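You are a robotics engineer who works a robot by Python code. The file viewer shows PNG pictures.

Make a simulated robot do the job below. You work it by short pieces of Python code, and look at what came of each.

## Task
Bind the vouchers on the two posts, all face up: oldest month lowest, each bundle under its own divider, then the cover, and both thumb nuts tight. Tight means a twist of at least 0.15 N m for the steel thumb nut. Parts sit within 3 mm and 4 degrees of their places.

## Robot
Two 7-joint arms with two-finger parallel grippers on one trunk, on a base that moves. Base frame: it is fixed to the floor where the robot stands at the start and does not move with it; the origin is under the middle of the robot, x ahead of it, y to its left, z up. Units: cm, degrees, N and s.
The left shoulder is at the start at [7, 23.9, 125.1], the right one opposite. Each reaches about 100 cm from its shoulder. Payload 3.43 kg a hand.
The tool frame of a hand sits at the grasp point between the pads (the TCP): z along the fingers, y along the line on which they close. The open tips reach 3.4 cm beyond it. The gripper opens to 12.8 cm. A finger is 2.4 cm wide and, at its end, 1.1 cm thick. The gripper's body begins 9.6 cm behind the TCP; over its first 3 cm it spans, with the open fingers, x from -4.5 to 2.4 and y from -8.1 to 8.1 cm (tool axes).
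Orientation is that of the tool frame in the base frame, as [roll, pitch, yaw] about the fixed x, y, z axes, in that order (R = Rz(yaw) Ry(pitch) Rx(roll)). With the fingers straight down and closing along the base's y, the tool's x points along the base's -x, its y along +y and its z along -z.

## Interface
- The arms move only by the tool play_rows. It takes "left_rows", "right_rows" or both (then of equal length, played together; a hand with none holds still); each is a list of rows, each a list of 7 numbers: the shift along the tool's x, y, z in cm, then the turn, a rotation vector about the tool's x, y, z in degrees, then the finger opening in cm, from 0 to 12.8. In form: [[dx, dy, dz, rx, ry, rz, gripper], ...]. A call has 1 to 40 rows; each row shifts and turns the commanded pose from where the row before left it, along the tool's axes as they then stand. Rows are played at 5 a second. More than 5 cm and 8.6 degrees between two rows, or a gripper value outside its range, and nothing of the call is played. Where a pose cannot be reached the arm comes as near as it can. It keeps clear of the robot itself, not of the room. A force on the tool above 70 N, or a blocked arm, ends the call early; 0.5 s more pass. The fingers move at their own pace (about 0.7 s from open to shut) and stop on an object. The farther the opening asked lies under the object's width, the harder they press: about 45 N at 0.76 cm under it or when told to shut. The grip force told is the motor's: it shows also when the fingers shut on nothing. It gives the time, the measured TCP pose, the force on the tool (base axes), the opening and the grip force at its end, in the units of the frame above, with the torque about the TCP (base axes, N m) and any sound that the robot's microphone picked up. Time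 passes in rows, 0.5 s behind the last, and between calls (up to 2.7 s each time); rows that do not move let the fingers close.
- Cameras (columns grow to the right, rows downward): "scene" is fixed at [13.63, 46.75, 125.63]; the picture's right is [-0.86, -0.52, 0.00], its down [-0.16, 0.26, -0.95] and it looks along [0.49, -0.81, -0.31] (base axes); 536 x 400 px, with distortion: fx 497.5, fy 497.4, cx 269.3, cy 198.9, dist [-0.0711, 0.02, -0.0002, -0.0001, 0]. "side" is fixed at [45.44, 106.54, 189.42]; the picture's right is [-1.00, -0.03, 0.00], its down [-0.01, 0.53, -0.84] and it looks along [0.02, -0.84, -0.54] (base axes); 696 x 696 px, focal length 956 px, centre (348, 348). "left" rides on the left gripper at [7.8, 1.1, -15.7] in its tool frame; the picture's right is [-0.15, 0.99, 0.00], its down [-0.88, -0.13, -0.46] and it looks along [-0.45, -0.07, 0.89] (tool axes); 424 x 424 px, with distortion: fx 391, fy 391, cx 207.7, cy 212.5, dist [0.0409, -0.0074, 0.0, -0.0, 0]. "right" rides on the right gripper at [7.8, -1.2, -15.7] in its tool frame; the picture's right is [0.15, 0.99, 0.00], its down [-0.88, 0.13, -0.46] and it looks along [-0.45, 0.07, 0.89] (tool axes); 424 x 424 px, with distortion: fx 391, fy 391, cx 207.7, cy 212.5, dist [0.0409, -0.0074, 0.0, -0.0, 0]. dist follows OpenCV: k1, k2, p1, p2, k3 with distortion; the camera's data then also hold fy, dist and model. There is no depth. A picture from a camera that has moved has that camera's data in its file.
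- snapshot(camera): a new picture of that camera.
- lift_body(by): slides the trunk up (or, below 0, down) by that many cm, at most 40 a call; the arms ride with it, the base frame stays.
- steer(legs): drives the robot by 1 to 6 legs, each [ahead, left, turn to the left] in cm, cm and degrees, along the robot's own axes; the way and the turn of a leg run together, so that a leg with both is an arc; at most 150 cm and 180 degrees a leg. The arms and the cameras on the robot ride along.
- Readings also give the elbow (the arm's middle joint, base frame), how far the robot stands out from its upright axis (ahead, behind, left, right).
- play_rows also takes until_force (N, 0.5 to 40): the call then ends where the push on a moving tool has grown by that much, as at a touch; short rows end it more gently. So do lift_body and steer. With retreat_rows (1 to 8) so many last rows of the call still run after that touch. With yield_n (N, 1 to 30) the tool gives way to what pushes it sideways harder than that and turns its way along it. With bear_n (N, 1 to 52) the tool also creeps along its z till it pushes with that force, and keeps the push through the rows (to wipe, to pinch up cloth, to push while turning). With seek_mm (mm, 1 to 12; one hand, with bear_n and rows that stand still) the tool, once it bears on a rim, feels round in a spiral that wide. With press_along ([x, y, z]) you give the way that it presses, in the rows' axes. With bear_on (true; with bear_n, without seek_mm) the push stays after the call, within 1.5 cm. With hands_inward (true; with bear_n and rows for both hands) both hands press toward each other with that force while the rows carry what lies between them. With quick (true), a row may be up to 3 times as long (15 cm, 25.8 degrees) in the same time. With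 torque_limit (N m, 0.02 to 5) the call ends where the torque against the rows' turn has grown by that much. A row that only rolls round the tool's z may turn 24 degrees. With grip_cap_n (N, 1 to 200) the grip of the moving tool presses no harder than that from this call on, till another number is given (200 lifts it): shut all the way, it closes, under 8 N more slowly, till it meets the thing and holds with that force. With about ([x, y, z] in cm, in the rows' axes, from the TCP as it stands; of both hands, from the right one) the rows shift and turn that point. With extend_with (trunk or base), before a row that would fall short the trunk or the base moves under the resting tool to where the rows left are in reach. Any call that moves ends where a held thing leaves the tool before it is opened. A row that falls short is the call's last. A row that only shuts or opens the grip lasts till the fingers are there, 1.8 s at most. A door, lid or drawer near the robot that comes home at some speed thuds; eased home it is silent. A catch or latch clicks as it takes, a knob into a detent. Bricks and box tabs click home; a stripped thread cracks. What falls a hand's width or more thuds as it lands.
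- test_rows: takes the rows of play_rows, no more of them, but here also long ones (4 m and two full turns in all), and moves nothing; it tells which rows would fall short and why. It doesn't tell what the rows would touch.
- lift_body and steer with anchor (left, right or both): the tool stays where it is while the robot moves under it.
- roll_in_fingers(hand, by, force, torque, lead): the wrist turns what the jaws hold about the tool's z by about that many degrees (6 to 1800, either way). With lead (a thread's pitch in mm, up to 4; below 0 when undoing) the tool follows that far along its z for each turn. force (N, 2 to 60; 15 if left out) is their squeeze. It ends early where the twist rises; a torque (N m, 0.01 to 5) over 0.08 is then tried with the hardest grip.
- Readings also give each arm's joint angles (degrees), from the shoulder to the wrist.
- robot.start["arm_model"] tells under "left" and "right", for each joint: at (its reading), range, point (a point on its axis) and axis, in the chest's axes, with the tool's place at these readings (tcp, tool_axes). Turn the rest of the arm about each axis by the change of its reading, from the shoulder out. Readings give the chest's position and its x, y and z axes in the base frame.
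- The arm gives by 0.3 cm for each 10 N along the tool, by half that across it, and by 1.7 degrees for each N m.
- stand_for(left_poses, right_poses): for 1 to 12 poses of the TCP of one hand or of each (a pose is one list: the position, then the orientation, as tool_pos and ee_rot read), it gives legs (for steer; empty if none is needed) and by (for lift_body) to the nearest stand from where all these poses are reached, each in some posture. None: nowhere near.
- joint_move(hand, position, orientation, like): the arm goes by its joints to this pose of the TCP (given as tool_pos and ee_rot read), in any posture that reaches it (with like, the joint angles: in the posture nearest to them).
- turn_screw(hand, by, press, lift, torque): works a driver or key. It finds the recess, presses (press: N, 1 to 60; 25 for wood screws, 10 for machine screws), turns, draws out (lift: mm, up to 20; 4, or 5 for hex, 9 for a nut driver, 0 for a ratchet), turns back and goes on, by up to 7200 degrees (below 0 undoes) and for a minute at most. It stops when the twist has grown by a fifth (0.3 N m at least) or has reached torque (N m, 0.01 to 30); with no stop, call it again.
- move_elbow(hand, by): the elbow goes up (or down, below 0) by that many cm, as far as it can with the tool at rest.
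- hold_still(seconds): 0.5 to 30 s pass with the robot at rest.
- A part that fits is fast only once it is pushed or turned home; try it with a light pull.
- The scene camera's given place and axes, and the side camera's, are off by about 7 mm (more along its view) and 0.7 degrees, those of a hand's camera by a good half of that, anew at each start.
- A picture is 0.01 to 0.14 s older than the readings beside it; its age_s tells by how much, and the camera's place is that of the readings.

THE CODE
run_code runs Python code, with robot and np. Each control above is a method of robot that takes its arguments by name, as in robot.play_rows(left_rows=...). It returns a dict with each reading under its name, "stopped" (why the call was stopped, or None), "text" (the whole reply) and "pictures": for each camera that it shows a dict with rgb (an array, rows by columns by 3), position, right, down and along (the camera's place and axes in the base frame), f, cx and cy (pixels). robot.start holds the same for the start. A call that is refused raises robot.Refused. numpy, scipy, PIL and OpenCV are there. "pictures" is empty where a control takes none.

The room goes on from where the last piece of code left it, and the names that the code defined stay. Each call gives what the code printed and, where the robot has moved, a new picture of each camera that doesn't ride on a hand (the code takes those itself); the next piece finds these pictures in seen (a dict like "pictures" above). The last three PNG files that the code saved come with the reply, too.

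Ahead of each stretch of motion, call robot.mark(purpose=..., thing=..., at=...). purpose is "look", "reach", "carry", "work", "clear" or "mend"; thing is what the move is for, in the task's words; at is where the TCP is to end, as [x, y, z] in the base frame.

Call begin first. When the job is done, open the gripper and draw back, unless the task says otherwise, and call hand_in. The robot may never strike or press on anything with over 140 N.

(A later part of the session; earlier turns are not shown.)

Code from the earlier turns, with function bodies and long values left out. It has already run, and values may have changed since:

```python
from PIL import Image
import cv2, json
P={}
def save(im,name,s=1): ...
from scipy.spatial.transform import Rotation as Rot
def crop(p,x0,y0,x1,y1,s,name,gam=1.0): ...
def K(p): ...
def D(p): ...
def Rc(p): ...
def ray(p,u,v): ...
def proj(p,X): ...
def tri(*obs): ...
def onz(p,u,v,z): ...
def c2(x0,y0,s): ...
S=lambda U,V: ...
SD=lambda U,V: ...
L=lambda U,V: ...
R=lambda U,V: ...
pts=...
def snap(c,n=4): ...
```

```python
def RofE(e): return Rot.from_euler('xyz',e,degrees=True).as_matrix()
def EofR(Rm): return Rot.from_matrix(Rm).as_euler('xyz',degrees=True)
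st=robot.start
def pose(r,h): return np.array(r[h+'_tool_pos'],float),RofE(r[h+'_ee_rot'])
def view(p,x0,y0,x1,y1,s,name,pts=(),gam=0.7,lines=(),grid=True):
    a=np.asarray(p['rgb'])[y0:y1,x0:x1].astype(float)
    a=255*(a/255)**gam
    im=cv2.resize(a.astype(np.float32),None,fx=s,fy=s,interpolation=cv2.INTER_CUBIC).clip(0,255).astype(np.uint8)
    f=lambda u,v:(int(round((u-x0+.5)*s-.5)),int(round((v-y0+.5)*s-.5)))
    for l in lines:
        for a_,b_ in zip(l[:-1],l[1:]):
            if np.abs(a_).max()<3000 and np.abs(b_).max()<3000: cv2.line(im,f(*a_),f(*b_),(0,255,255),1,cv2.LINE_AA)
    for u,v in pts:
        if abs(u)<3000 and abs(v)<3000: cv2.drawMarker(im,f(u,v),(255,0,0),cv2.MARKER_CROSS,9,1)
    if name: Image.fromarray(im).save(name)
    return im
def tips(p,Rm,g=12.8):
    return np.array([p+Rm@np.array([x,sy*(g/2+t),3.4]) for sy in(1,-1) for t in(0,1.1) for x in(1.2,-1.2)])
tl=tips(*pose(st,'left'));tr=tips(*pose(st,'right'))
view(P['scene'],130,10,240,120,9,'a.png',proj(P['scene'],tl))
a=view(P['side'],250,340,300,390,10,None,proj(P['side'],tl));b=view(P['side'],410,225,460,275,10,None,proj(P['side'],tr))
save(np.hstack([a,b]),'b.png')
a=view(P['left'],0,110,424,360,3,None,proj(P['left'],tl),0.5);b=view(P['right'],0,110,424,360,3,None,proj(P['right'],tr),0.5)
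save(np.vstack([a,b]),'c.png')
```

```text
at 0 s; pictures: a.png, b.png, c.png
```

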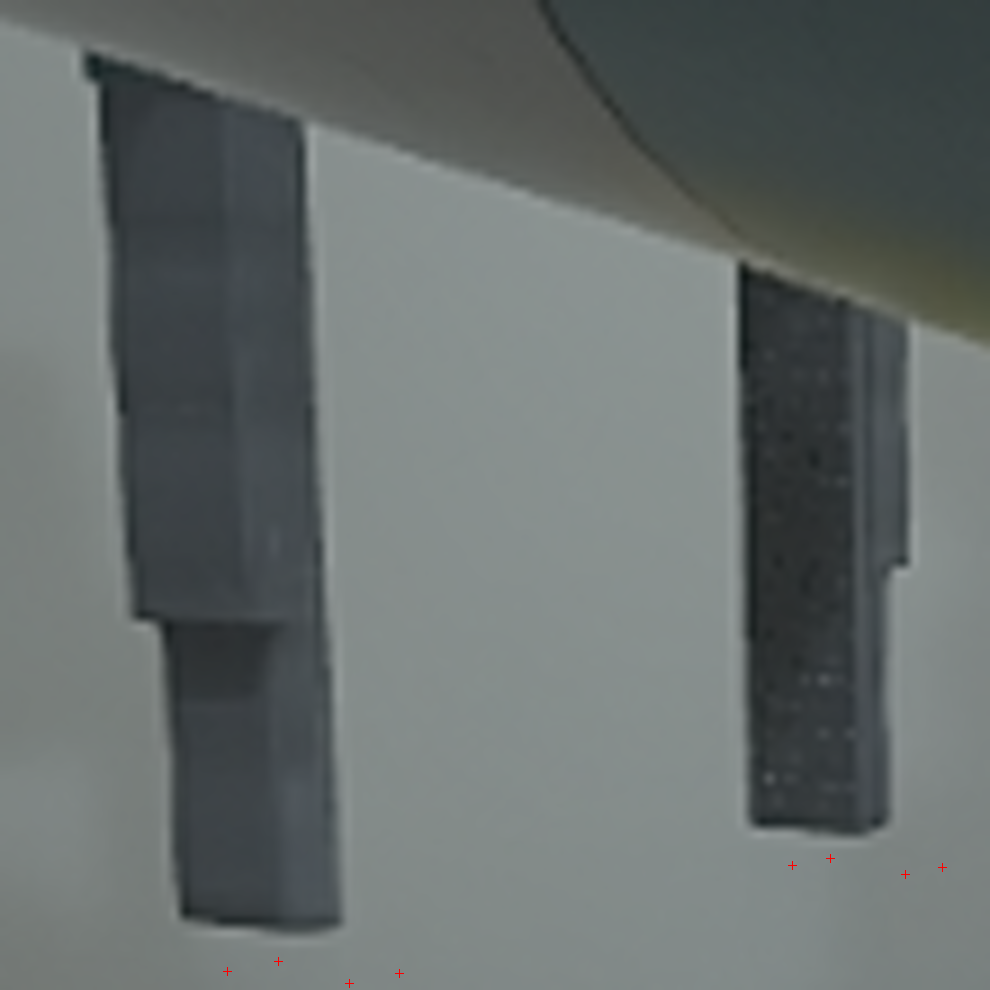

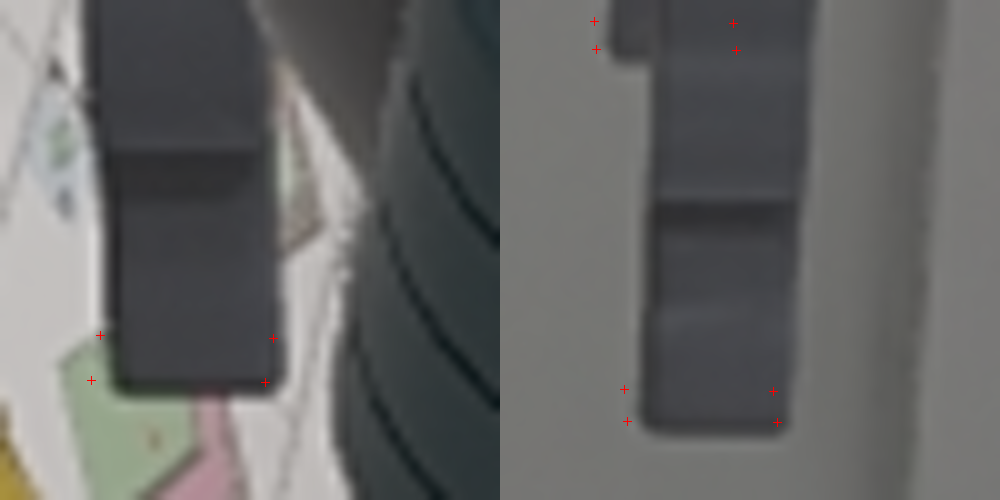

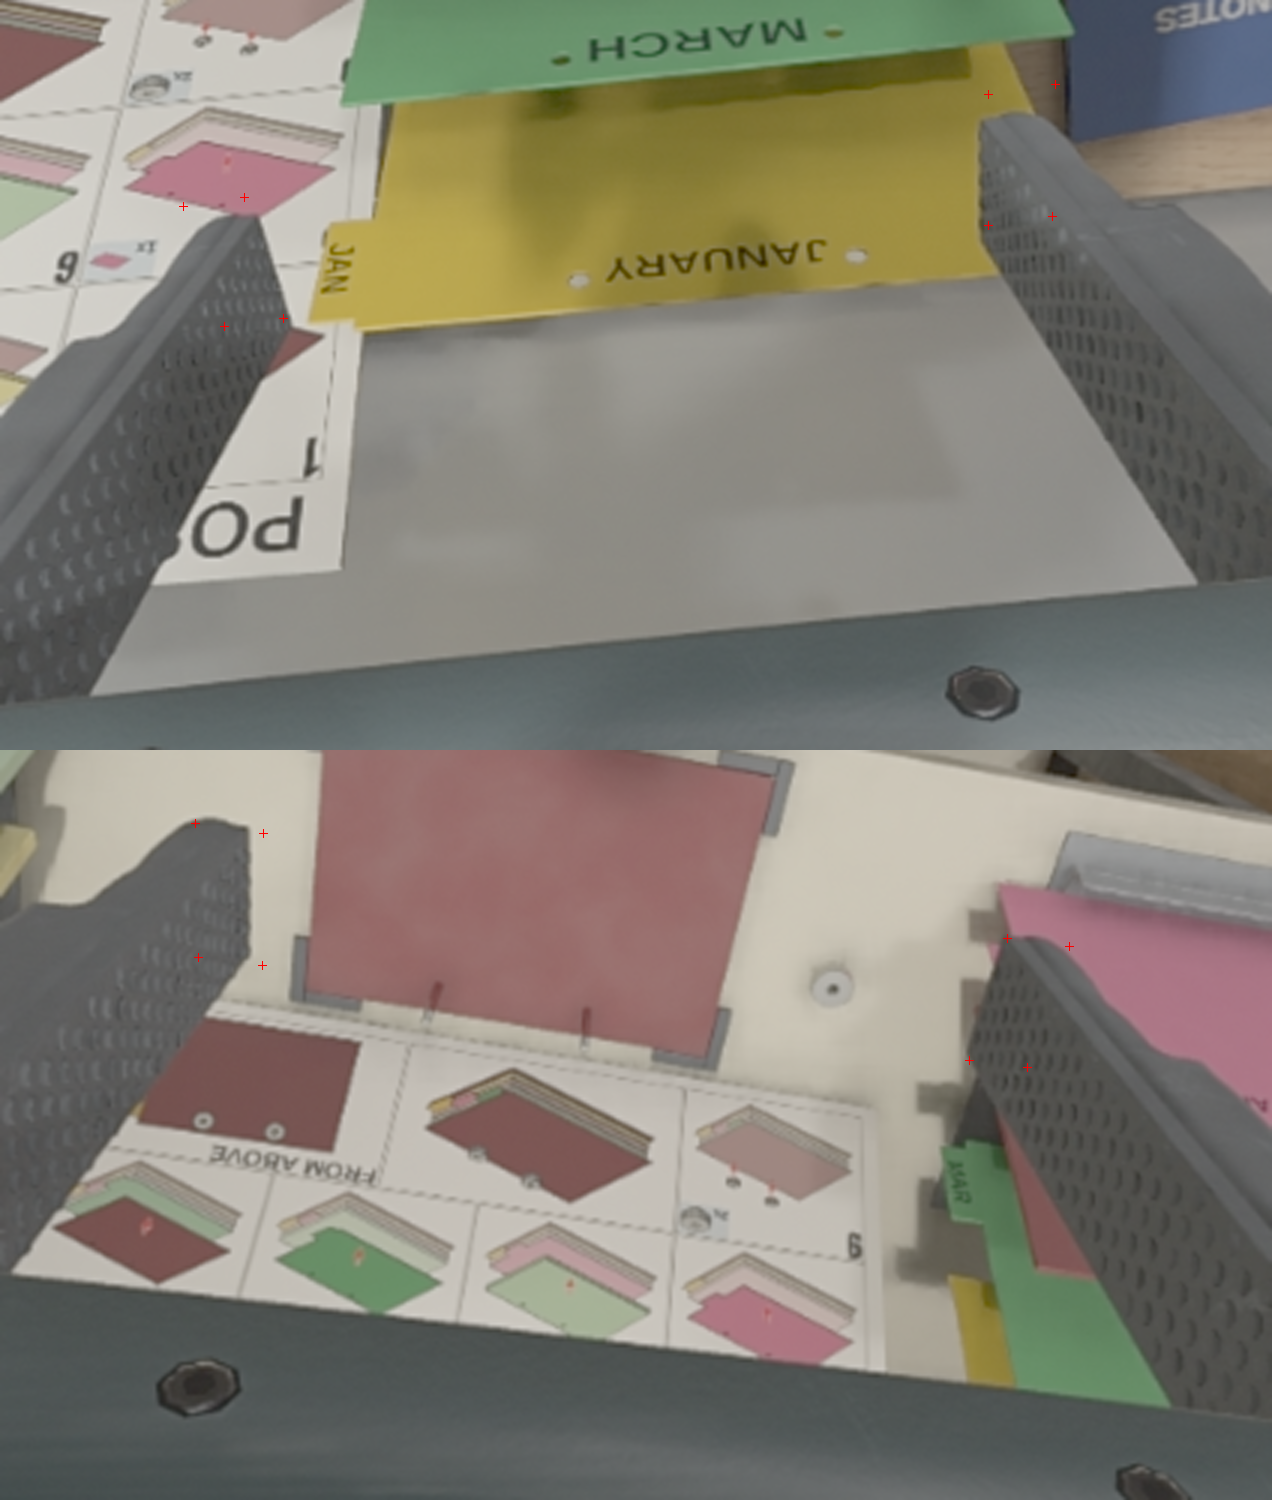

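```python
from scipy.optimize import least_squares
for c in P: P[c]['cam']=c
CAMS=['scene','side','left','right']
COR={c:np.zeros(6) for c in CAMS}
def cor(p,C=None):
    d=(C or COR)[p['cam']]; R0=Rc(p); u_,s_,v_=np.linalg.svd(R0);R0=u_@v_
    Rn=R0@Rot.from_rotvec(np.radians(d[3:])).as_matrix()
    q=dict(p);q['position']=p['position']+R0@d[:3];q['right'],q['down'],q['along']=Rn.T;return q
def mk(p,x0,y0,s): return lambda U,V:(p,*c2(x0,y0,s)(U,V))
S=mk(P['scene'],0,0,3);SD=mk(P['side'],130,330,4);L=mk(P['left'],0,0,2);R=mk(P['right'],0,0,2)
S2=mk(P['scene'],100,230,6);SD2=mk(P['side'],220,470,7);S3=mk(P['scene'],165,105,6);R2=mk(P['right'],90,70,6);S4=mk(P['scene'],320,110,7);SD4=mk(P['side'],280,210,7)
L3=mk(P['left'],0,110,3);R3=mk(P['right'],0,110-250,3);SD1=mk(P['side'],0,0,1)
pts={
'jan TL':[S(297,552),SD(351,510)],
'jan hL':[S(409,545),SD(399,417),L3(856,256)],
'jan hR':[S3(55,391),SD(435,294),L3(579,280)],
'jan BL':[S2(178,329),SD2(254,449)],
'jan TR':[S3(201,302),SD(460,165),L3(354,332)],
'mar TL':[S(385,652),SD2(271,58),L3(1074,35)],
'mar TR':[S3(358,453),SD(592,254),L3(340,105)],
'mar hL':[S(494,634),SD(553,501),L3(835,33)],
'mar hR':[S3(215,556),SD(582,370),L3(561,60)],
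'mar BL':[S2(357,532),SD2(519,592)],
'cov TL':[S2(335,98),SD2(541,194),L(712,96)],
'cov TR':[S3(528,581),L(205,151),R3(1034,1271)],
'cov BL':[S2(539,757),SD2(788,737)],
'cov hL':[S2(567,61),SD2(607,23),L(543,95)],
'cov hR':[S3(386,709),SD(730,441),L(361,115)],
'feb TL':[S2(552,342),SD2(818,355)],
'feb TR':[S2(1079,29),SD(868,406)],
'feb BL':[S2(738,970),SD2(1033,856)],
'feb BR':[S2(1214,539),SD2(1078,203),R3(997,882)],
'nut1':[S2(140,502),SD(308,904)],
'nut2':[L(169,65),R2(1126,718)],
'table far left':[S(181,970),SD(65,1048)],
'rack a':[S2(213,648),SD2(142,738)],
'rack b':[S2(928,975),SD2(1172,785)],
'rack c':[S2(1250,657),SD2(1196,325),R3(1068,831)],
'base near left':[S3(1103,1157),SD(1054,510),R2(1012,294)],
'base near right':[S(1171,768),R2(112,123)],
'base far right':[S3(975,818),R2(73,719)],
'base far left':[R2(872,852),L(110,164)],
'post L top':[S3(820,842),R2(629,838)],
'post R top':[S3(930,768),R2(314,782)],
'post L bot':[S3(816,963),R2(633,760)],
'post R bot':[S3(924,883),R2(336,708)],
'sign TL':[S3(42,240),SD(254,126),L3(342,569)],
'sign TR':[S3(752,68)],
'yel TLf':[S4(318,320),SD4(413,484)],
'yel TRf':[S4(528,212),SD4(466,167)],
'grn TLf':[S4(461,445),SD4(603,600)],
'grn TRf':[S4(658,322),SD4(639,274)],
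'grn BRf':[S4(738,695),SD4(772,658)],
'grn BLf':[S4(555,861),R(46,181)],
'table near right':[S4(851,739),SD4(896,686)],
'wood corner':[S(153,1103),SD1(145,638)],
}
S5=mk(P['scene'],130,10,9);SD5=mk(P['side'],250,340,10);SD6=mk(P['side'],410-50,225,10)
known=[(tl[0],S5(343,923)),(tl[3],S5(180,918)),(tl[5],S5(749,825)),(tl[6],S5(890,827)),
(tl[0],SD5(286,394)),(tl[1],SD5(112,394)),(tr[0],SD6(790,435)),(tr[1],SD6(641,435)),(tr[7],SD6(608,45)),
(tl[0],L3(980,117)),(tl[1],L3(979,241)),(tl[4],L3(257,212)),(tl[5],L3(293,329)),
(tr[0],R3(1009,936)),(tr[1],R3(969,1059)),(tr[4],R3(250,825)),(tr[5],R3(251,955))]
for X,o in known: print(proj(o[0],X)[0]-o[1:])
```

```text
[6.27 5.53]
[5.21 5.86]
[4.75 4.46]
[5.79 4.43]
[-1.34 -5.61]
[-1.24 -5.88]
[-1.66 -4.43]
[-1.68 -4.6 ]
[-1.38 -2.35]
[ 2.58 -7.82]
[ 2.99 -5.36]
[-4.18 -4.93]
[-3.38 -3.63]
[-0.56  0.66]
[-0.16  0.2 ]
[4.3  2.68]
[3.73 3.49]
at 0 s; pictures: none, as the robot has not moved
```

```python
known=[(tl[0],S5(343,923)),(tl[3],S5(180,918)),(tl[5],S5(749,825)),(tl[6],S5(890,827)),
(tl[2],SD5(286,394)),(tl[3],SD5(112,394)),(tr[2],SD6(790,435)),(tr[3],SD6(641,435)),(tr[5],SD6(608,62)),
(tl[0],L3(980,114)),(tl[1],L3(979,241)),(tl[4],L3(257,210)),(tl[5],L3(293,329)),
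(tr[0],R3(1009,934)),(tr[1],R3(969,1059)),(tr[4],R3(250,823)),(tr[5],R3(251,955))]
def BA(pts,known,extra=None,verbose=True):
    names=[k for k in pts if len(pts[k])>1]
    X0=np.array([tri(*[(cor(o[0]),o[1],o[2]) for o in pts[k]])[0] for k in names])
    sig={'scene':[.5,.5,.9,.6,.6,.6],'side':[.5,.5,.9,.6,.6,.6],'left':[.3,.3,.5,.35,.35,.35],'right':[.3,.3,.5,.35,.35,.35]}
    groups={}
    for i,k in enumerate(names):
        for o in pts[k]: groups.setdefault(id(o[0]),[o[0],[],[]]); g=groups[id(o[0])]; g[1].append(i); g[2].append(o[1:])
    def f(x):
        C={c:x[6*i:6*i+6] for i,c in enumerate(CAMS)};X=x[24:].reshape(-1,3);r=[]
        for p,ii,uv in groups.values(): r.append(((proj(cor(p,C),X[ii])-np.array(uv))/0.4).ravel())
        for Xk,o in known: r.append((proj(cor(o[0],C),Xk)[0]-o[1:])/0.7)
        for c in CAMS: r.append(C[c]/sig[c])
        if extra: r.append(extra(dict(zip(names,X))))
        return np.concatenate(r)
    s=least_squares(f,np.concatenate([COR[c] for c in CAMS]+[X0.ravel()]),loss='soft_l1',f_scale=1.5)
    for i,c in enumerate(CAMS): COR[c]=s.x[6*i:6*i+6]
    X=dict(zip(names,s.x[24:].reshape(-1,3)))
    sd=np.sqrt(np.diag(np.linalg.inv(s.jac.T@s.jac)))
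    for i,c in enumerate(CAMS): print(c,COR[c],sd[6*i:6*i+6])
    if verbose:
        for i,k in enumerate(names): print(k,X[k],sd[24+3*i:27+3*i],[round(float(np.linalg.norm(proj(cor(o[0]),X[k])[0]-o[1:])),1) for o in pts[k]])
    return X
def ex(X):
    z=[X[k][2] for k in ['base near left','base near right','base far right','base far left','post L bot','post R bot']]
    z2=[X[k][2] for k in ['rack a','rack b','rack c']]
    return np.concatenate([(np.array(z)-np.mean(z))/0.05,(np.array(z2)-np.mean(z2))/.05,[(X['table far left'][2]-X['table near right'][2])/.05]])
X=BA(pts,known,ex)
d=lambda a,b:round(float(np.linalg.norm(X[a]-X[b])),2)
for a,b in [('jan hL','jan hR'),('mar hL','mar hR'),('cov hL','cov hR'),('post L top','post R top'),('jan TL','jan TR'),('jan TL','jan BL'),('feb TL','feb TR'),('feb TL','feb BL'),('cov TL','cov TR'),('cov TL','cov BL'),('base near left','base near right'),('base near left','base far left'),('grn TLf','grn TRf'),('grn TLf','grn BLf')]: print(a,b,d(a,b))
```

```text
scene [ 0.74  0.47 -0.52 -0.25  0.13 -0.27] [0.18 0.19 0.2  0.14 0.13 0.11]
side [-0.3  -0.32 -0.15 -0.04  0.02  0.03] [0.3  0.32 0.36 0.13 0.12 0.12]
left [ 0.04 -0.25 -0.59 -0.1  -0.16 -0.41] [0.08 0.07 0.06 0.19 0.2  0.11]
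right [ 0.06  0.03  0.36 -0.1   0.11 -0.28] [0.08 0.06 0.06 0.14 0.18 0.12]
jan TL [ 66.76   2.8  105.79] [0.09 0.12 0.11] [0.6, 0.8]
jan hL [ 66.05  -3.67 104.72] [0.06 0.06 0.08] [0.5, 0.2, 0.2]
jan hR [ 65.72 -11.62 104.67] [0.07 0.06 0.1 ] [0.5, 0.6, 0.1]
jan BL [62.11  3.11 91.69] [0.1  0.12 0.13] [0.2, 0.2]
jan TR [ 65.73 -17.98 106.13] [0.09 0.08 0.14] [1.1, 1.9, 0.3]
mar TL [ 61.26   3.02 102.17] [0.07 0.07 0.09] [0.8, 0.3, 0.5]
mar TR [ 60.35 -17.87 102.23] [0.06 0.07 0.12] [0.5, 0.6, 0.0]
mar hL [ 60.55  -3.41 101.16] [0.06 0.06 0.08] [0.1, 0.2, 0.0]
mar hR [ 60.23 -11.42 101.13] [0.06 0.06 0.1 ] [0.4, 0.4, 0.1]
mar BL [56.65  3.24 87.96] [0.1  0.14 0.16] [0.5, 0.7]
cov TL [55.87  3.61 99.3 ] [0.07 0.07 0.09] [0.1, 0.3, 0.1]
cov TR [ 54.96 -18.1   99.36] [0.06 0.08 0.1 ] [0.8, 0.5, 0.3]
cov BL [50.95  3.81 84.33] [0.11 0.14 0.16] [0.2, 0.3]
cov hL [54.94 -3.2  98.  ] [0.07 0.06 0.1 ] [0.5, 0.5, 0.3]
cov hR [ 54.59 -11.2   98.02] [0.06 0.06 0.1 ] [0.6, 0.2, 0.1]
feb TL [50.26  3.39 94.87] [0.09 0.12 0.13] [0.1, 0.1]
feb TR [ 49.39 -17.61  94.96] [0.09 0.17 0.14] [0.0, 0.0]
feb BL [45.67  3.62 80.63] [0.11 0.15 0.19] [0.0, 0.0]
feb BR [ 44.75 -17.32  80.88] [0.1  0.12 0.15] [0.1, 0.3, 0.1]
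nut1 [71.13 -2.92 81.03] [0.14 0.16 0.17] [0.1, 0.1]
nut2 [ 51.63 -24.06  80.88] [0.11 0.12 0.21] [0.1, 0.1]
table far left [79.61  3.51 79.61] [0.15 0.15 0.17] [0.1, 0.2]
rack a [65.59 -0.1  79.8 ] [0.13 0.13 0.15] [0.1, 0.1]
rack b [42.59  0.67 79.79] [0.1  0.12 0.16] [0.2, 0.2]
rack c [ 41.97 -14.21  79.81] [0.1  0.12 0.15] [0.2, 0.2, 0.0]
base near left [ 41.35 -29.26  80.25] [0.1  0.12 0.16] [0.3, 0.4, 0.1]
base near right [ 40.65 -50.96  80.23] [0.11 0.16 0.17] [0.1, 0.0]
base far right [ 56.04 -51.47  80.23] [0.15 0.18 0.17] [0.8, 0.4]
base far left [ 56.87 -29.86  80.24] [0.12 0.14 0.17] [0.3, 0.2]
post L top [ 55.1  -36.65  84.8 ] [0.12 0.13 0.16] [0.2, 0.1]
post R top [ 54.72 -44.55  84.85] [0.12 0.14 0.18] [0.0, 0.0]
post L bot [ 55.08 -36.66  80.23] [0.12 0.14 0.16] [0.1, 0.1]
post R bot [ 54.77 -44.63  80.24] [0.13 0.15 0.17] [0.2, 0.1]
sign TL [ 73.83 -20.33 106.34] [0.11 0.09 0.11] [0.4, 0.7, 0.4]
yel TLf [ 52.29 -63.09  98.62] [0.13 0.38 0.2 ] [0.2, 0.2]
yel TRf [ 51.34 -83.19  99.03] [0.16 0.51 0.23] [0.2, 0.2]
grn TLf [ 46.8  -62.53  95.19] [0.13 0.39 0.21] [0.1, 0.1]
grn TRf [ 45.91 -83.09  95.43] [0.15 0.53 0.24] [0.1, 0.1]
grn BRf [ 41.46 -83.74  81.14] [0.17 0.66 0.34] [0.5, 0.4]
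grn BLf [ 42.27 -62.21  81.38] [0.13 0.22 0.23] [0.0, 0.0]
table near right [ 37.29 -84.85  79.62] [0.16 0.44 0.17] [0.3, 0.1]
wood corner [80.02  6.27 72.28] [0.17 0.17 0.19] [0.2, 0.2]
jan hL jan hR 7.95
mar hL mar hR 8.01
cov hL cov hR 8.01
post L top post R top 7.91
jan TL jan TR 20.81
jan TL jan BL 14.85
feb TL feb TR 21.02
feb TL feb BL 14.96
cov TL cov TR 21.73
cov TL cov BL 15.76
base near left base near right 21.71
base near left base far left 15.53
grn TLf grn TRf 20.59
grn TLf grn BLf 14.53
at 0 s; pictures: none, as the robot has not moved
```

```python
view(P['side'],0,0,696,696,2,'a.png',gam=0.55)
view(P['right'],0,0,424,424,3,'b.png',gam=0.55)
view(P['scene'],0,0,536,400,2,'c.png',gam=0.5)
Q={c:cor(P[c]) for c in P}
print('table near left',onz(Q['side'],*c2(220,470,7)(1260,945),79.6))
print('table edge',onz(Q['right'],*c2(90,70,6)(0,5),79.6),onz(Q['right'],*c2(90,70,6)(1259,250),79.6))
print('wood',onz(Q['side'],437,655,72.3))
print('sign bottom',onz(Q['scene'],*c2(165,105,6)(1043,735),79.8),onz(Q['right'],*c2(0,-140,3)(875,1108),79.8),onz(Q['left'],126,90,79.8))
print('sign foot',onz(Q['side'],*c2(130,330,4)(212,632),79.8))
o,dd=ray(Q['scene'],*c2(165,105,6)(752,68));print('sign TR',o+dd*(106.3-o[2])/dd[2])
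```

```text
table near left [40.75  5.08 79.6 ]
table edge [ 38.54 -53.73  79.6 ] [ 39.56 -23.43  79.6 ]
wood [34.9   8.28 72.3 ]
sign bottom [ 57.51 -61.76  79.8 ] [ 58.87 -19.74  79.8 ] [ 59.26 -20.81  79.8 ]
sign foot [ 78.12 -20.5   79.8 ]
sign TR [ 72.43 -62.67 106.3 ]
at 0 s; pictures: a.png, b.png, c.png
```

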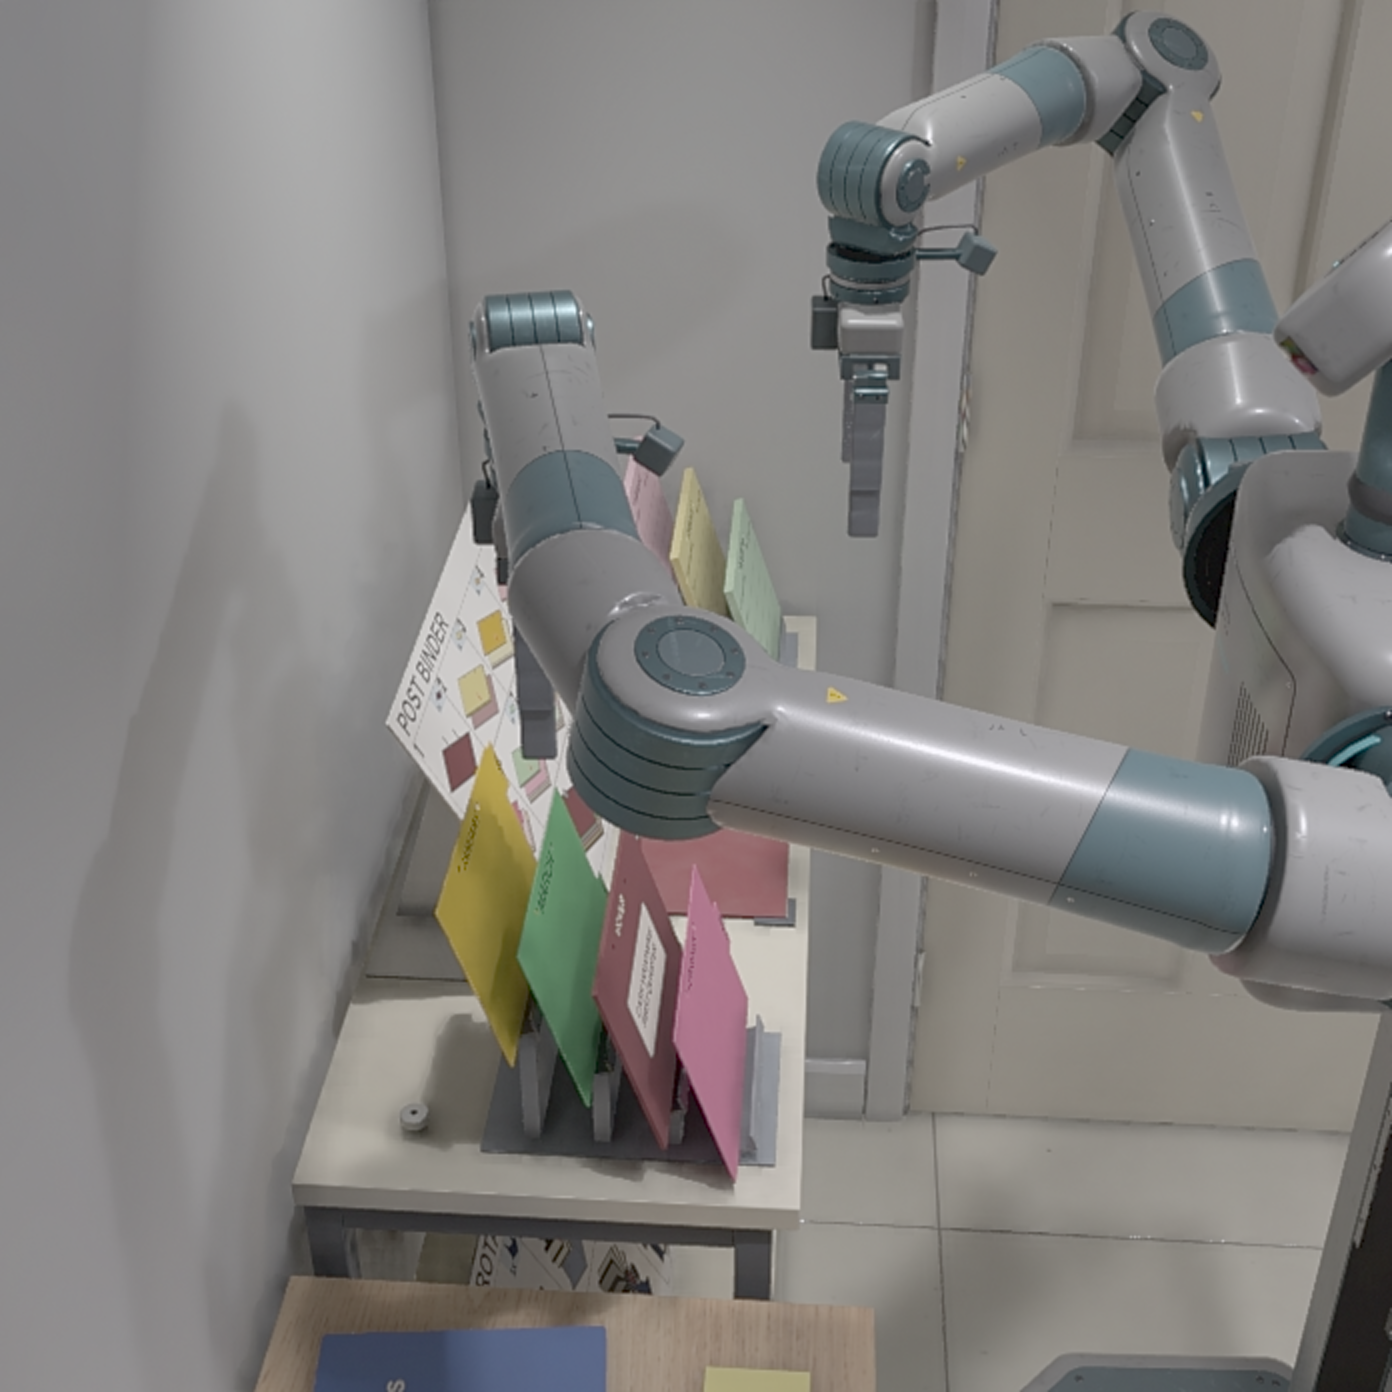

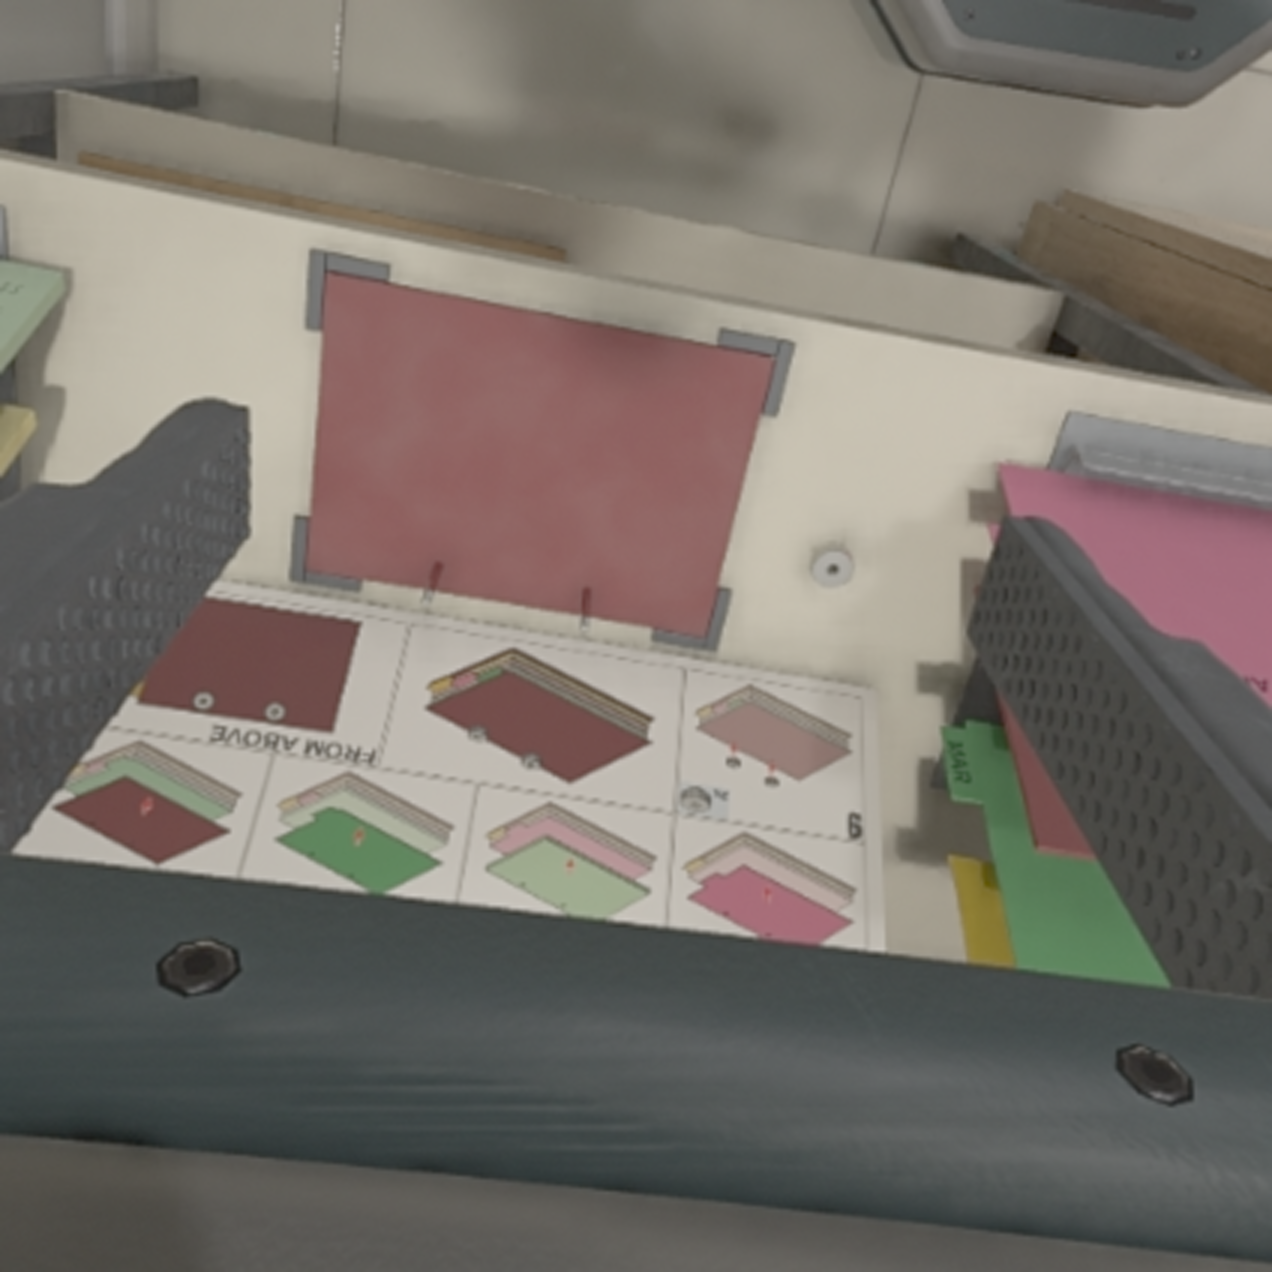

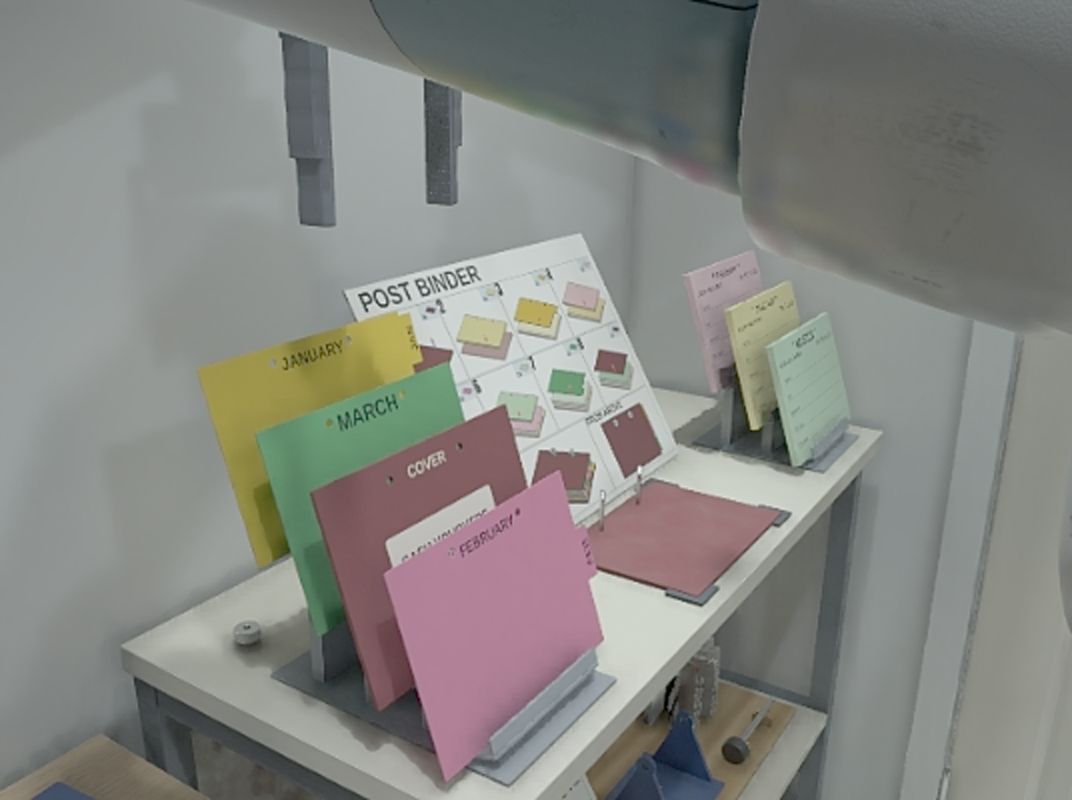

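```python
print('right wall',onz(Q['side'],415,559,0),onz(Q['side'],650,565,0),onz(Q['right'],52,20,0))
o1,d1=ray(Q['scene'],318,100);o2,d2=ray(Q['side'],220,100)
t=np.linalg.solve(np.array([d1[:2],-d2[:2]]).T,(o2-o1)[:2]);print('corner',o1+t[0]*d1)
print('base',[onz(Q['right'],u/3,v/3,25) for u,v in[(880,0),(925,70),(1180,105),(1270,45)]],[onz(Q['side'],u/2,v/2,30) for u,v in [(1060,1355),(1275,1360)]])
AM=st['arm_model']
def fk(h,q,chest):
    m=AM[h];Rr=np.eye(3);t=np.zeros(3);ps=[];ax=[]
    for i in range(7):
        a=Rr@np.array(m['axis'][i]);a/=np.linalg.norm(a);p=Rr@np.array(m['point'][i])+t
        ps.append(p);ax.append(a)
        Ri=Rot.from_rotvec(a*np.radians(q[i]-m['at'][i])).as_matrix()
        Rr=Ri@Rr;t=Ri@(t-p)+p
    cp,cR=chest
    return cR@(Rr@np.array(m['tcp'])+t)+cp,cR@Rr@np.array(m['tool_axes']).T,np.array(ps)@cR.T+cp,np.array(ax)@cR.T
def chest_of(r): return np.array(r['chest position'],float),np.array(r['chest axes'],float).T
for h in['left','right']:
    p,Rm,ps,ax=fk(h,st[h+'_joint angles'],chest_of(st));print(h,p,EofR(Rm),ps[3])
def ik(h,q0,p,Rm,chest,it=30,cen=0.0):
    q=np.array(q0,float);rg=np.array(AM[h]['range'])
    for k in range(it):
        pp,RR,ps,ax=fk(h,q,chest)
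        e=np.r_[(p-pp)/30,Rot.from_matrix(Rm@RR.T).as_rotvec()]
        J=np.vstack([np.cross(ax,pp-ps).T/30,ax.T])
        Ji=J.T@np.linalg.inv(J@J.T+1e-4*np.eye(6))
        u=(q-rg.mean(1))/(np.ptp(rg,axis=1)/2)
        dq=Ji@e-(np.eye(7)-Ji@J)@(u**5)*cen*(k<it-4)
        dq*=min(1,0.3/np.abs(dq).max()) if np.abs(dq).max()>0 else 1
        q=np.clip(q+np.degrees(dq),rg[:,0],rg[:,1])
        if cen==0 and np.linalg.norm(e)<1e-4:break
    return q,np.linalg.norm(e),ps
PSI=np.radians(-2.2);EX=np.array([np.cos(PSI),np.sin(PSI),0]);EY=np.array([-np.sin(PSI),np.cos(PSI),0]);EZ=np.array([0,0,1.])
def sheetR(el):  # columns: up, left, normal ; el = elevation of the 'up' direction
    e=np.radians(el);up=EX*np.cos(e)+EZ*np.sin(e);return np.array([up,EY,np.cross(up,EY)]).T
def RL(el,al):
    Sx=sheetR(el);a=np.radians(al);z=-Sx[:,1]*np.cos(a)-Sx[:,0]*np.sin(a);x=Sx[:,0]*np.cos(a)-Sx[:,1]*np.sin(a);return np.array([x,np.cross(z,x),z]).T
def RR_(el,s=1):
    Sx=sheetR(el);z=Sx[:,0];x=-s*Sx[:,1];return np.array([x,np.cross(z,x),z]).T
from scipy.spatial.transform import Slerp
def track(h,q,seq,chest,p0=None,R0=None):
    p0,R0,_,_=fk(h,q,chest)
    for name,p,Rm in seq:
        sl=Slerp([0,1],Rot.from_matrix([R0,Rm]));me=0
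        for t in np.linspace(0,1,12)[1:]:
            q,e,ps=ik(h,q,p0+(np.array(p)-p0)*t,sl(t).as_matrix(),chest,10,0.15);me=max(me,e)
        print(h,name,q.round(0),'err %.3f'%me,'elbow',ps[3].round(0),'wrist',ps[5].round(0));p0,R0=np.array(p,float),Rm
seqL=[('pre',[50,-50,108],RL(72,25)),('yel',[51.5,-63,95],RL(72,25)),('pink',[57,-63,99],RL(72,25)),('lift',[59,-63,110],RL(72,25)),('hand',[45,-33.5,110],RL(0,25)),('obs',[50,-35,97],RL(90,50)),('jan',[65.5,2.5,102],RL(72,25)),('feb',[49,3,91],RL(72,25)),('nut1',[71,-3,84],RL(90,90)),('post',[55,-44.6,87],RL(90,90))]
for b in [(-3,-8,-35,0),(-6,-14,-28,0)]:
    ch=(np.array([b[0]+.6,b[1],125+b[3]]),RofE([0,0,b[2]]));print(b)
    track('left',st['left_joint angles'],seqL,ch)
    for s in(1,-1):
        track('right',st['right_joint angles'],[('pre',[30,-44,110],RR_(0,s)),('hand',[35,-44,110],RR_(0,s)),('place',[41,-40,82.5],RR_(-4,s)),('out',[36,-40,82.5],RR_(-4,s))],ch)
```

```text
right wall [ 32.6  -84.77   0.  ] [-31.42 -84.25   0.  ] [ 38.94 -85.82   0.  ]
corner [ 78.12 -90.64 107.07]
base [array([ 23.32, -17.6 ,  25.  ]), array([ 27.81, -12.46,  25.  ]), array([27.33,  9.98, 25.  ]), array([21.94, 15.7 , 25.  ])] [array([ 12.5 , -21.95,  30.  ]), array([ -9.08, -21.93,  30.  ])]
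left [ 59.14  -9.1  119.3 ] [-179.96    0.1  -179.93] [ 48.87  22.03 134.5 ]
right [ 35.8  -37.38 122.13] [-179.99    0.06 -179.93] [ 11.5  -60.91 146.43]
(-3, -8, -35, 0)
left pre [  83.   34.  -92.  104. -109.   20.   33.] err 0.000 elbow [ 59.   4. 120.] wrist [ 54. -29. 117.]
left yel [ 66.  14. -81.  71. -88.  21.  -7.] err 0.000 elbow [ 53.  -8. 109.] wrist [ 55. -42. 104.]
left pink [ 68.  14. -74.  64. -78.  29. -20.] err 0.000 elbow [ 53.  -9. 110.] wrist [ 61. -42. 108.]
left lift [ 77.  15. -73.  66. -77.  35. -12.] err 0.000 elbow [ 55.  -9. 117.] wrist [ 63. -42. 119.]
left hand [ 46.  51. -56. 116. -43.  28.  20.] err 0.000 elbow [ 53.  21. 106.] wrist [ 56. -13. 110.]
left obs [  69.   45.  -80.  120. -117.   55.   20.] err 0.000 elbow [ 58.  13. 114.] wrist [ 51. -20. 115.]
left jan [ 41.  91. -64.  96. -16.  55. -81.] err 0.000 elbow [ 44.  42. 124.] wrist [ 69.  24. 111.]
left feb [  29.   96.  -80.  116.    6.   36. -120.] err 0.000 elbow [ 41.  43. 126.] wrist [ 53.  24. 100.]
left nut1 [  56.   61.  -68.   93. -106.   83.  -27.] err 0.000 elbow [ 54.  26. 113.] wrist [ 71.  -3. 108.]
left post [ 79.  12. -95.  70. -97.  80.   2.] err 0.000 elbow [ 54. -11. 117.] wrist [ 55. -45. 111.]
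right pre [ -66.  147.    0.  144. -164.  115.  -55.] err 2.001 elbow [  4. -70. 137.] wrist [  3. -53. 108.]
right hand [ -66.  147.    6.  144. -164.  115.  -61.] err 2.030 elbow [  4. -70. 137.] wrist [  6. -52. 108.]
right place [ -66.  147.   11.  136. -164.  115.  -30.] err 2.485 elbow [  5. -70. 137.] wrist [ 10. -54. 108.]
right out [ -66.  147.    9.  136. -164.  115.  -15.] err 2.572 elbow [  4. -70. 137.] wrist [  9. -54. 107.]
right pre [ -66.  133.   34.  144. -164.  100.   43.] err 1.392 elbow [ -6. -73. 135.] wrist [ 12. -51. 116.]
right hand [ -66.  147.    6.  144. -164.  115.  117.] err 1.992 elbow [  4. -70. 137.] wrist [  6. -52. 108.]
right place [ -66.  147.   11.  136. -164.  115.  147.] err 2.453 elbow [  5. -70. 137.] wrist [ 10. -54. 108.]
right out [ -66.  147.    9.  138. -164.  115.  160.] err 2.516 elbow [  4. -70. 137.] wrist [  9. -54. 108.]
(-6, -14, -28, 0)
left pre [ 85.  33. -94. 101. -85.  18.   8.] err 0.000 elbow [ 55.   5. 121.] wrist [ 54. -29. 117.]
left yel [ 65.  12. -79.  70. -78.  26. -21.] err 0.000 elbow [ 49.  -9. 108.] wrist [ 55. -42. 104.]
left pink [ 67.  11. -72.  61. -72.  35. -30.] err 0.000 elbow [ 49. -10. 110.] wrist [ 61. -42. 108.]
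left lift [ 77.  12. -72.  62. -71.  40. -22.] err 0.000 elbow [ 51. -10. 116.] wrist [ 63. -42. 119.]
left hand [ 49.  49. -57. 111. -35.  38.  14.] err 0.000 elbow [ 47.  20. 106.] wrist [ 56. -13. 110.]
left obs [  70.   44.  -79.  116. -109.   53.    7.] err 0.000 elbow [ 52.  14. 114.] wrist [ 51. -20. 115.]
left jan [ 46.  79. -57.  82. -27.  68. -74.] err 0.000 elbow [ 39.  37. 119.] wrist [ 69.  24. 111.]
left feb [  22.   90.  -65.  106.   -9.   46. -104.] err 0.000 elbow [ 34.  41. 123.] wrist [ 53.  24. 100.]
left nut1 [  64.   55.  -76.   82. -104.   81.  -38.] err 0.000 elbow [ 49.  22. 114.] wrist [ 71.  -3. 108.]
left post [ 80.  10. -96.  69. -97.  79.  -4.] err 0.000 elbow [ 51. -12. 117.] wrist [ 55. -45. 111.]
right pre [ -66.  147.    6.  144. -164.  115.  -64.] err 1.825 elbow [  9. -74. 137.] wrist [  8. -56. 108.]
right hand [ -66.  147.   11.  144. -164.  115.  -72.] err 1.860 elbow [  9. -74. 137.] wrist [ 10. -55. 109.]
right place [ -66.  147.   14.  137. -164.  115.  -39.] err 2.327 elbow [  9. -74. 137.] wrist [ 13. -57. 108.]
right out [ -66.  147.   13.  140. -164.  115.  -25.] err 2.400 elbow [  9. -74. 137.] wrist [ 12. -56. 109.]
right pre [ -66.  147.   12.  144. -164.  115.   79.] err 1.562 elbow [  9. -74. 137.] wrist [ 11. -55. 110.]
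right hand [ -66.  147.   11.  144. -164.  115.  107.] err 1.830 elbow [  9. -74. 137.] wrist [ 10. -55. 109.]
right place [ -66.  147.   14.  138. -164.  115.  139.] err 2.305 elbow [  9. -74. 137.] wrist [ 13. -57. 109.]
right out [ -66.  147.   13.  141. -164.  115.  151.] err 2.358 elbow [  9. -74. 137.] wrist [ 12. -56. 109.]
at 0 s; pictures: none, as the robot has not moved
```

```python
def nullscan(h,p,Rm,ch,n=14):
    rg=np.array(AM[h]['range']);rs=np.random.RandomState(0);out=[]
    for i in range(n):
        q,e,ps=ik(h,rg[:,0]+np.ptp(rg,axis=1)*rs.uniform(.15,.85,7),np.array(p,float),Rm,ch,50)
        if e<1e-3: out.append((ps[3][2],q,ps[3],min((q-rg[:,0]).min(),(rg[:,1]-q).min())))
    for z,q,el,m in sorted(out,key=lambda a:a[0]): print('   ',q.round(0),el.round(0),round(m))
for b in [(-6,-5,-35,0),(-10,-10,-30,5)]:
    ch=(np.array([b[0]+.6,b[1],125+b[3]]),RofE([0,0,b[2]]));print(b,fk('right',st['right_joint angles'],ch)[0],fk('right',st['right_joint angles'],ch)[2][[1,3,5]])
    for nm,p,Rm in [('pre',[32,-46,110],RR_(0)),('place',[41,-40,82.5],RR_(-4))]:
        print(nm);nullscan('right',p,Rm,ch,20)
```

```text
(-6, -5, -35, 0) [  2.27 -55.73 122.32] [[-13.61 -28.18 125.1 ]
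 [-31.17 -60.99 146.58]
 [  2.21 -55.63 145.92]]
pre
    [   6.    3.    1.  143. -142.   63.   74.] [ -9. -34.  83.] 1
    [   6.   -7.    8.  143.   42.  -71. -117.] [ -4. -29.  83.] 1
    [   6.    8.   -3.  143.   36.  -59. -100.] [-11. -38.  83.] 1
    [   6.   12.   -5.  143. -146.   57.   83.] [-12. -39.  84.] 1
    [  6.  12.  -5. 143.  34. -57. -96.] [-12. -40.  84.] 1
    [  8.  22. -13. 143.  27. -51. -83.] [-15. -46.  86.] 1
    [  8.  24. -15. 143.  24. -49. -79.] [-16. -47.  87.] 1
    [ 10.  30. -20. 143.  18. -46. -70.] [-17. -51.  89.] 1
    [ 11.  30. -20. 143.  18. -46. -70.] [-17. -51.  89.] 1
    [ 13.  35. -25. 143.  13. -45. -62.] [-18. -54.  91.] 1
    [ 17.  41. -32. 143.   5. -44. -50.] [-19. -57.  94.] 1
    [ 27.  50. -48. 143.  -9. -44. -30.] [-19. -63. 100.] 1
    [ 35.  53. -57. 143. 164.  46. 160.] [-18. -65. 103.] 0
    [ 48.  57. -75. 143. -25. -49.  -7.] [-17. -68. 109.] 1
    [ 103.   44. -143.  143.  -43.  -75.   34.] [ -4. -70. 130.] 1
place
    [  -2.   11.  -27.  104.   27.  -12. -107.] [-16. -35.  83.] 34
    [  -1.   12.  -28.  104.   22.  -12. -102.] [-16. -36.  83.] 35
    [ -0.  14. -30. 104.  13. -11. -90.] [-16. -37.  83.] 37
    [  1.  15. -32. 104.   3. -11. -80.] [-16. -38.  83.] 38
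    [  2.  16. -34. 104.  -4. -11. -71.] [-16. -39.  84.] 39
    [  2.  17. -35. 104. -11. -11. -64.] [-16. -40.  84.] 40
    [  3.  18. -36. 104. 164.  11. 122.] [-16. -40.  84.] 0
    [  -7.  -19.    6.  104. -119.   44.   11.] [ -7. -16.  84.] 4
    [  4.  20. -39. 104. -27. -12. -45.] [-16. -42.  84.] 40
    [  -7.  -22.    9.  104.   61.  -47. -171.] [ -6. -15.  85.] 1
    [  -7.  -23.   10.  104.   60.  -48. -172.] [ -5. -14.  85.] 0
    [ 13.  27. -54. 104. -53. -21.  -9.] [-15. -49.  87.] 40
    [ 13.  28. -55. 104. -54. -22.  -8.] [-15. -49.  87.] 40
    [ 13.  28. -55. 104. 126.  22. 172.] [-15. -49.  87.] 0
    [ 39.  34. -92. 104. -61. -47.  19.] [ -7. -59.  96.] 40
(-10, -10, -30, 5) [  2.66 -59.87 127.32] [[-15.56 -33.81 130.1 ]
 [-30.2  -68.02 151.58]
 [  2.59 -59.77 150.92]]
pre
    [  -3.   -0.   -4.  140.   30.  -52. -110.] [-14. -34.  87.] 4
    [  -3.   -1.   -4.  140. -149.   53.   69.] [-14. -34.  87.] 4
    [  -3.   -5.   -1.  140.   33.  -55. -116.] [-12. -31.  87.] 4
    [  -3.   -7.    0.  140.   35.  -57. -119.] [-12. -30.  88.] 4
    [ -1.  12. -13. 140.  19. -46. -92.] [-17. -42.  88.] 4
    [  1.  19. -19. 140.  12. -44. -80.] [-18. -47.  89.] 4
    [  2.  19. -19. 140.  11. -43. -79.] [-18. -47.  89.] 4
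    [  4.  24. -23. 140.   5. -43. -71.] [-19. -51.  91.] 4
    [  5.  26. -25. 140.   3. -42. -67.] [-19. -52.  91.] 4
    [  7.  30. -30. 140.  -4. -42. -58.] [-19. -55.  93.] 4
    [ 20.  43. -49. 140. -21. -47. -30.] [-18. -64. 100.] 4
    [ 24.  45. -54. 140. 155.  48. 155.] [-17. -66. 101.] 4
    [ 24.  45. -55. 140. -25. -49. -24.] [-17. -66. 102.] 4
    [ 44.  51. -79. 140. -35. -57.  -5.] [-13. -71. 109.] 4
    [  92.   37. -141.  140.  -43.  -87.   31.] [  3. -73. 129.] 4
place
    [  -3.    6.  -27.   95.   16.   -4. -102.] [-16. -37.  87.] 29
    [ -2.   6. -27.  95.  12.  -4. -97.] [-16. -37.  87.] 29
    [ -2.   6. -27.  95.   9.  -4. -94.] [-16. -37.  87.] 29
    [ -2.   7. -28.  95.  -6.  -4. -78.] [-16. -38.  87.] 30
    [ -2.   7. -28.  95.  -9.  -4. -75.] [-16. -38.  87.] 30
    [ -2.   8. -29.  95. -15.  -4. -69.] [-16. -38.  87.] 31
    [ -2.   8. -29.  95. 164.   4. 112.] [-16. -38.  87.] 0
    [  1.  11. -34.  95. -55.  -8. -25.] [-16. -41.  88.] 34
    [  -7.  -10.   -8.   95.   71.  -21. -172.] [-14. -26.  88.] 0
    [  -7.  -10.   -8.   95.   71.  -21. -172.] [-14. -26.  88.] 0
    [  1.  12. -35.  95. -57.  -8. -22.] [-16. -42.  88.] 35
    [  4.  15. -41.  95. 113.  13. 172.] [-16. -45.  89.] 0
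    [  8.  19. -49.  95. -71. -20.   1.] [-15. -48.  90.] 42
    [  -7.  -22.    7.   95. -111.   36.   -3.] [ -9. -19.  90.] 1
    [ 37.  28. -94.  95. -64. -53.  24.] [ -4. -61.  99.] 49
at 0 s; pictures: none, as the robot has not moved
```

```python
robot.mark(purpose="reach",thing="January bundle",at=[51.5,-63.0,95.0])
r=robot.steer(legs=[[-2.3,-4.9,-40]])
print(r['text']);LAST=r
def snapc(c,n=4):
    q=snap(c,n);q['cam']=c;return q
P1={c:snapc(c,5) for c in CAMS}
view(P1['left'],0,0,424,424,3,'a.png',proj(cor(P1['left']),np.array(list(X.values()))))
```

```text
time_s: 2.4
left_tool_pos: [36.36, -48.76, 119.13]
left_ee_rot: [180.0, -0.2, 140.3]
left_ft_force: [0.9, 0.2, 0.0]
left_torque: [-0.02, 0.02, 0.0]
left_finger_gap: 12.82
left_gripper_force: 0.0
left_joint angles: [101.9, 1.8, -79.0, 76.9, -80.8, 103.6, -102.5]
left_elbow: [47.86, -18.11, 134.29]
right_tool_pos: [0.32, -55.73, 122.05]
right_ee_rot: [179.9, -0.2, 140.3]
right_ft_force: [0.0, -0.2, 0.1]
right_torque: [-0.02, 0.01, 0.04]
right_finger_gap: 12.79
right_gripper_force: 0.0
right_joint angles: [-4.3, 118.4, 26.7, 132.1, -55.0, 85.6, -131.4]
right_elbow: [-33.55, -57.9, 146.89]
trunk travel left (down, up): [-73.2, 20.8]
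robot x, y, heading: [-3.41, -3.76, -39.9]
stands out: [64.4, 29.9, 30.3, 69.7]
chest position: [-3.35, -4.07, 125.04]
chest axes: [[0.7688, -0.6395, -0.0041], [0.6395, 0.7688, 0.0011], [0.0025, -0.0035, 1.0]]
at 2 s; pictures: scene, side, a.png
```

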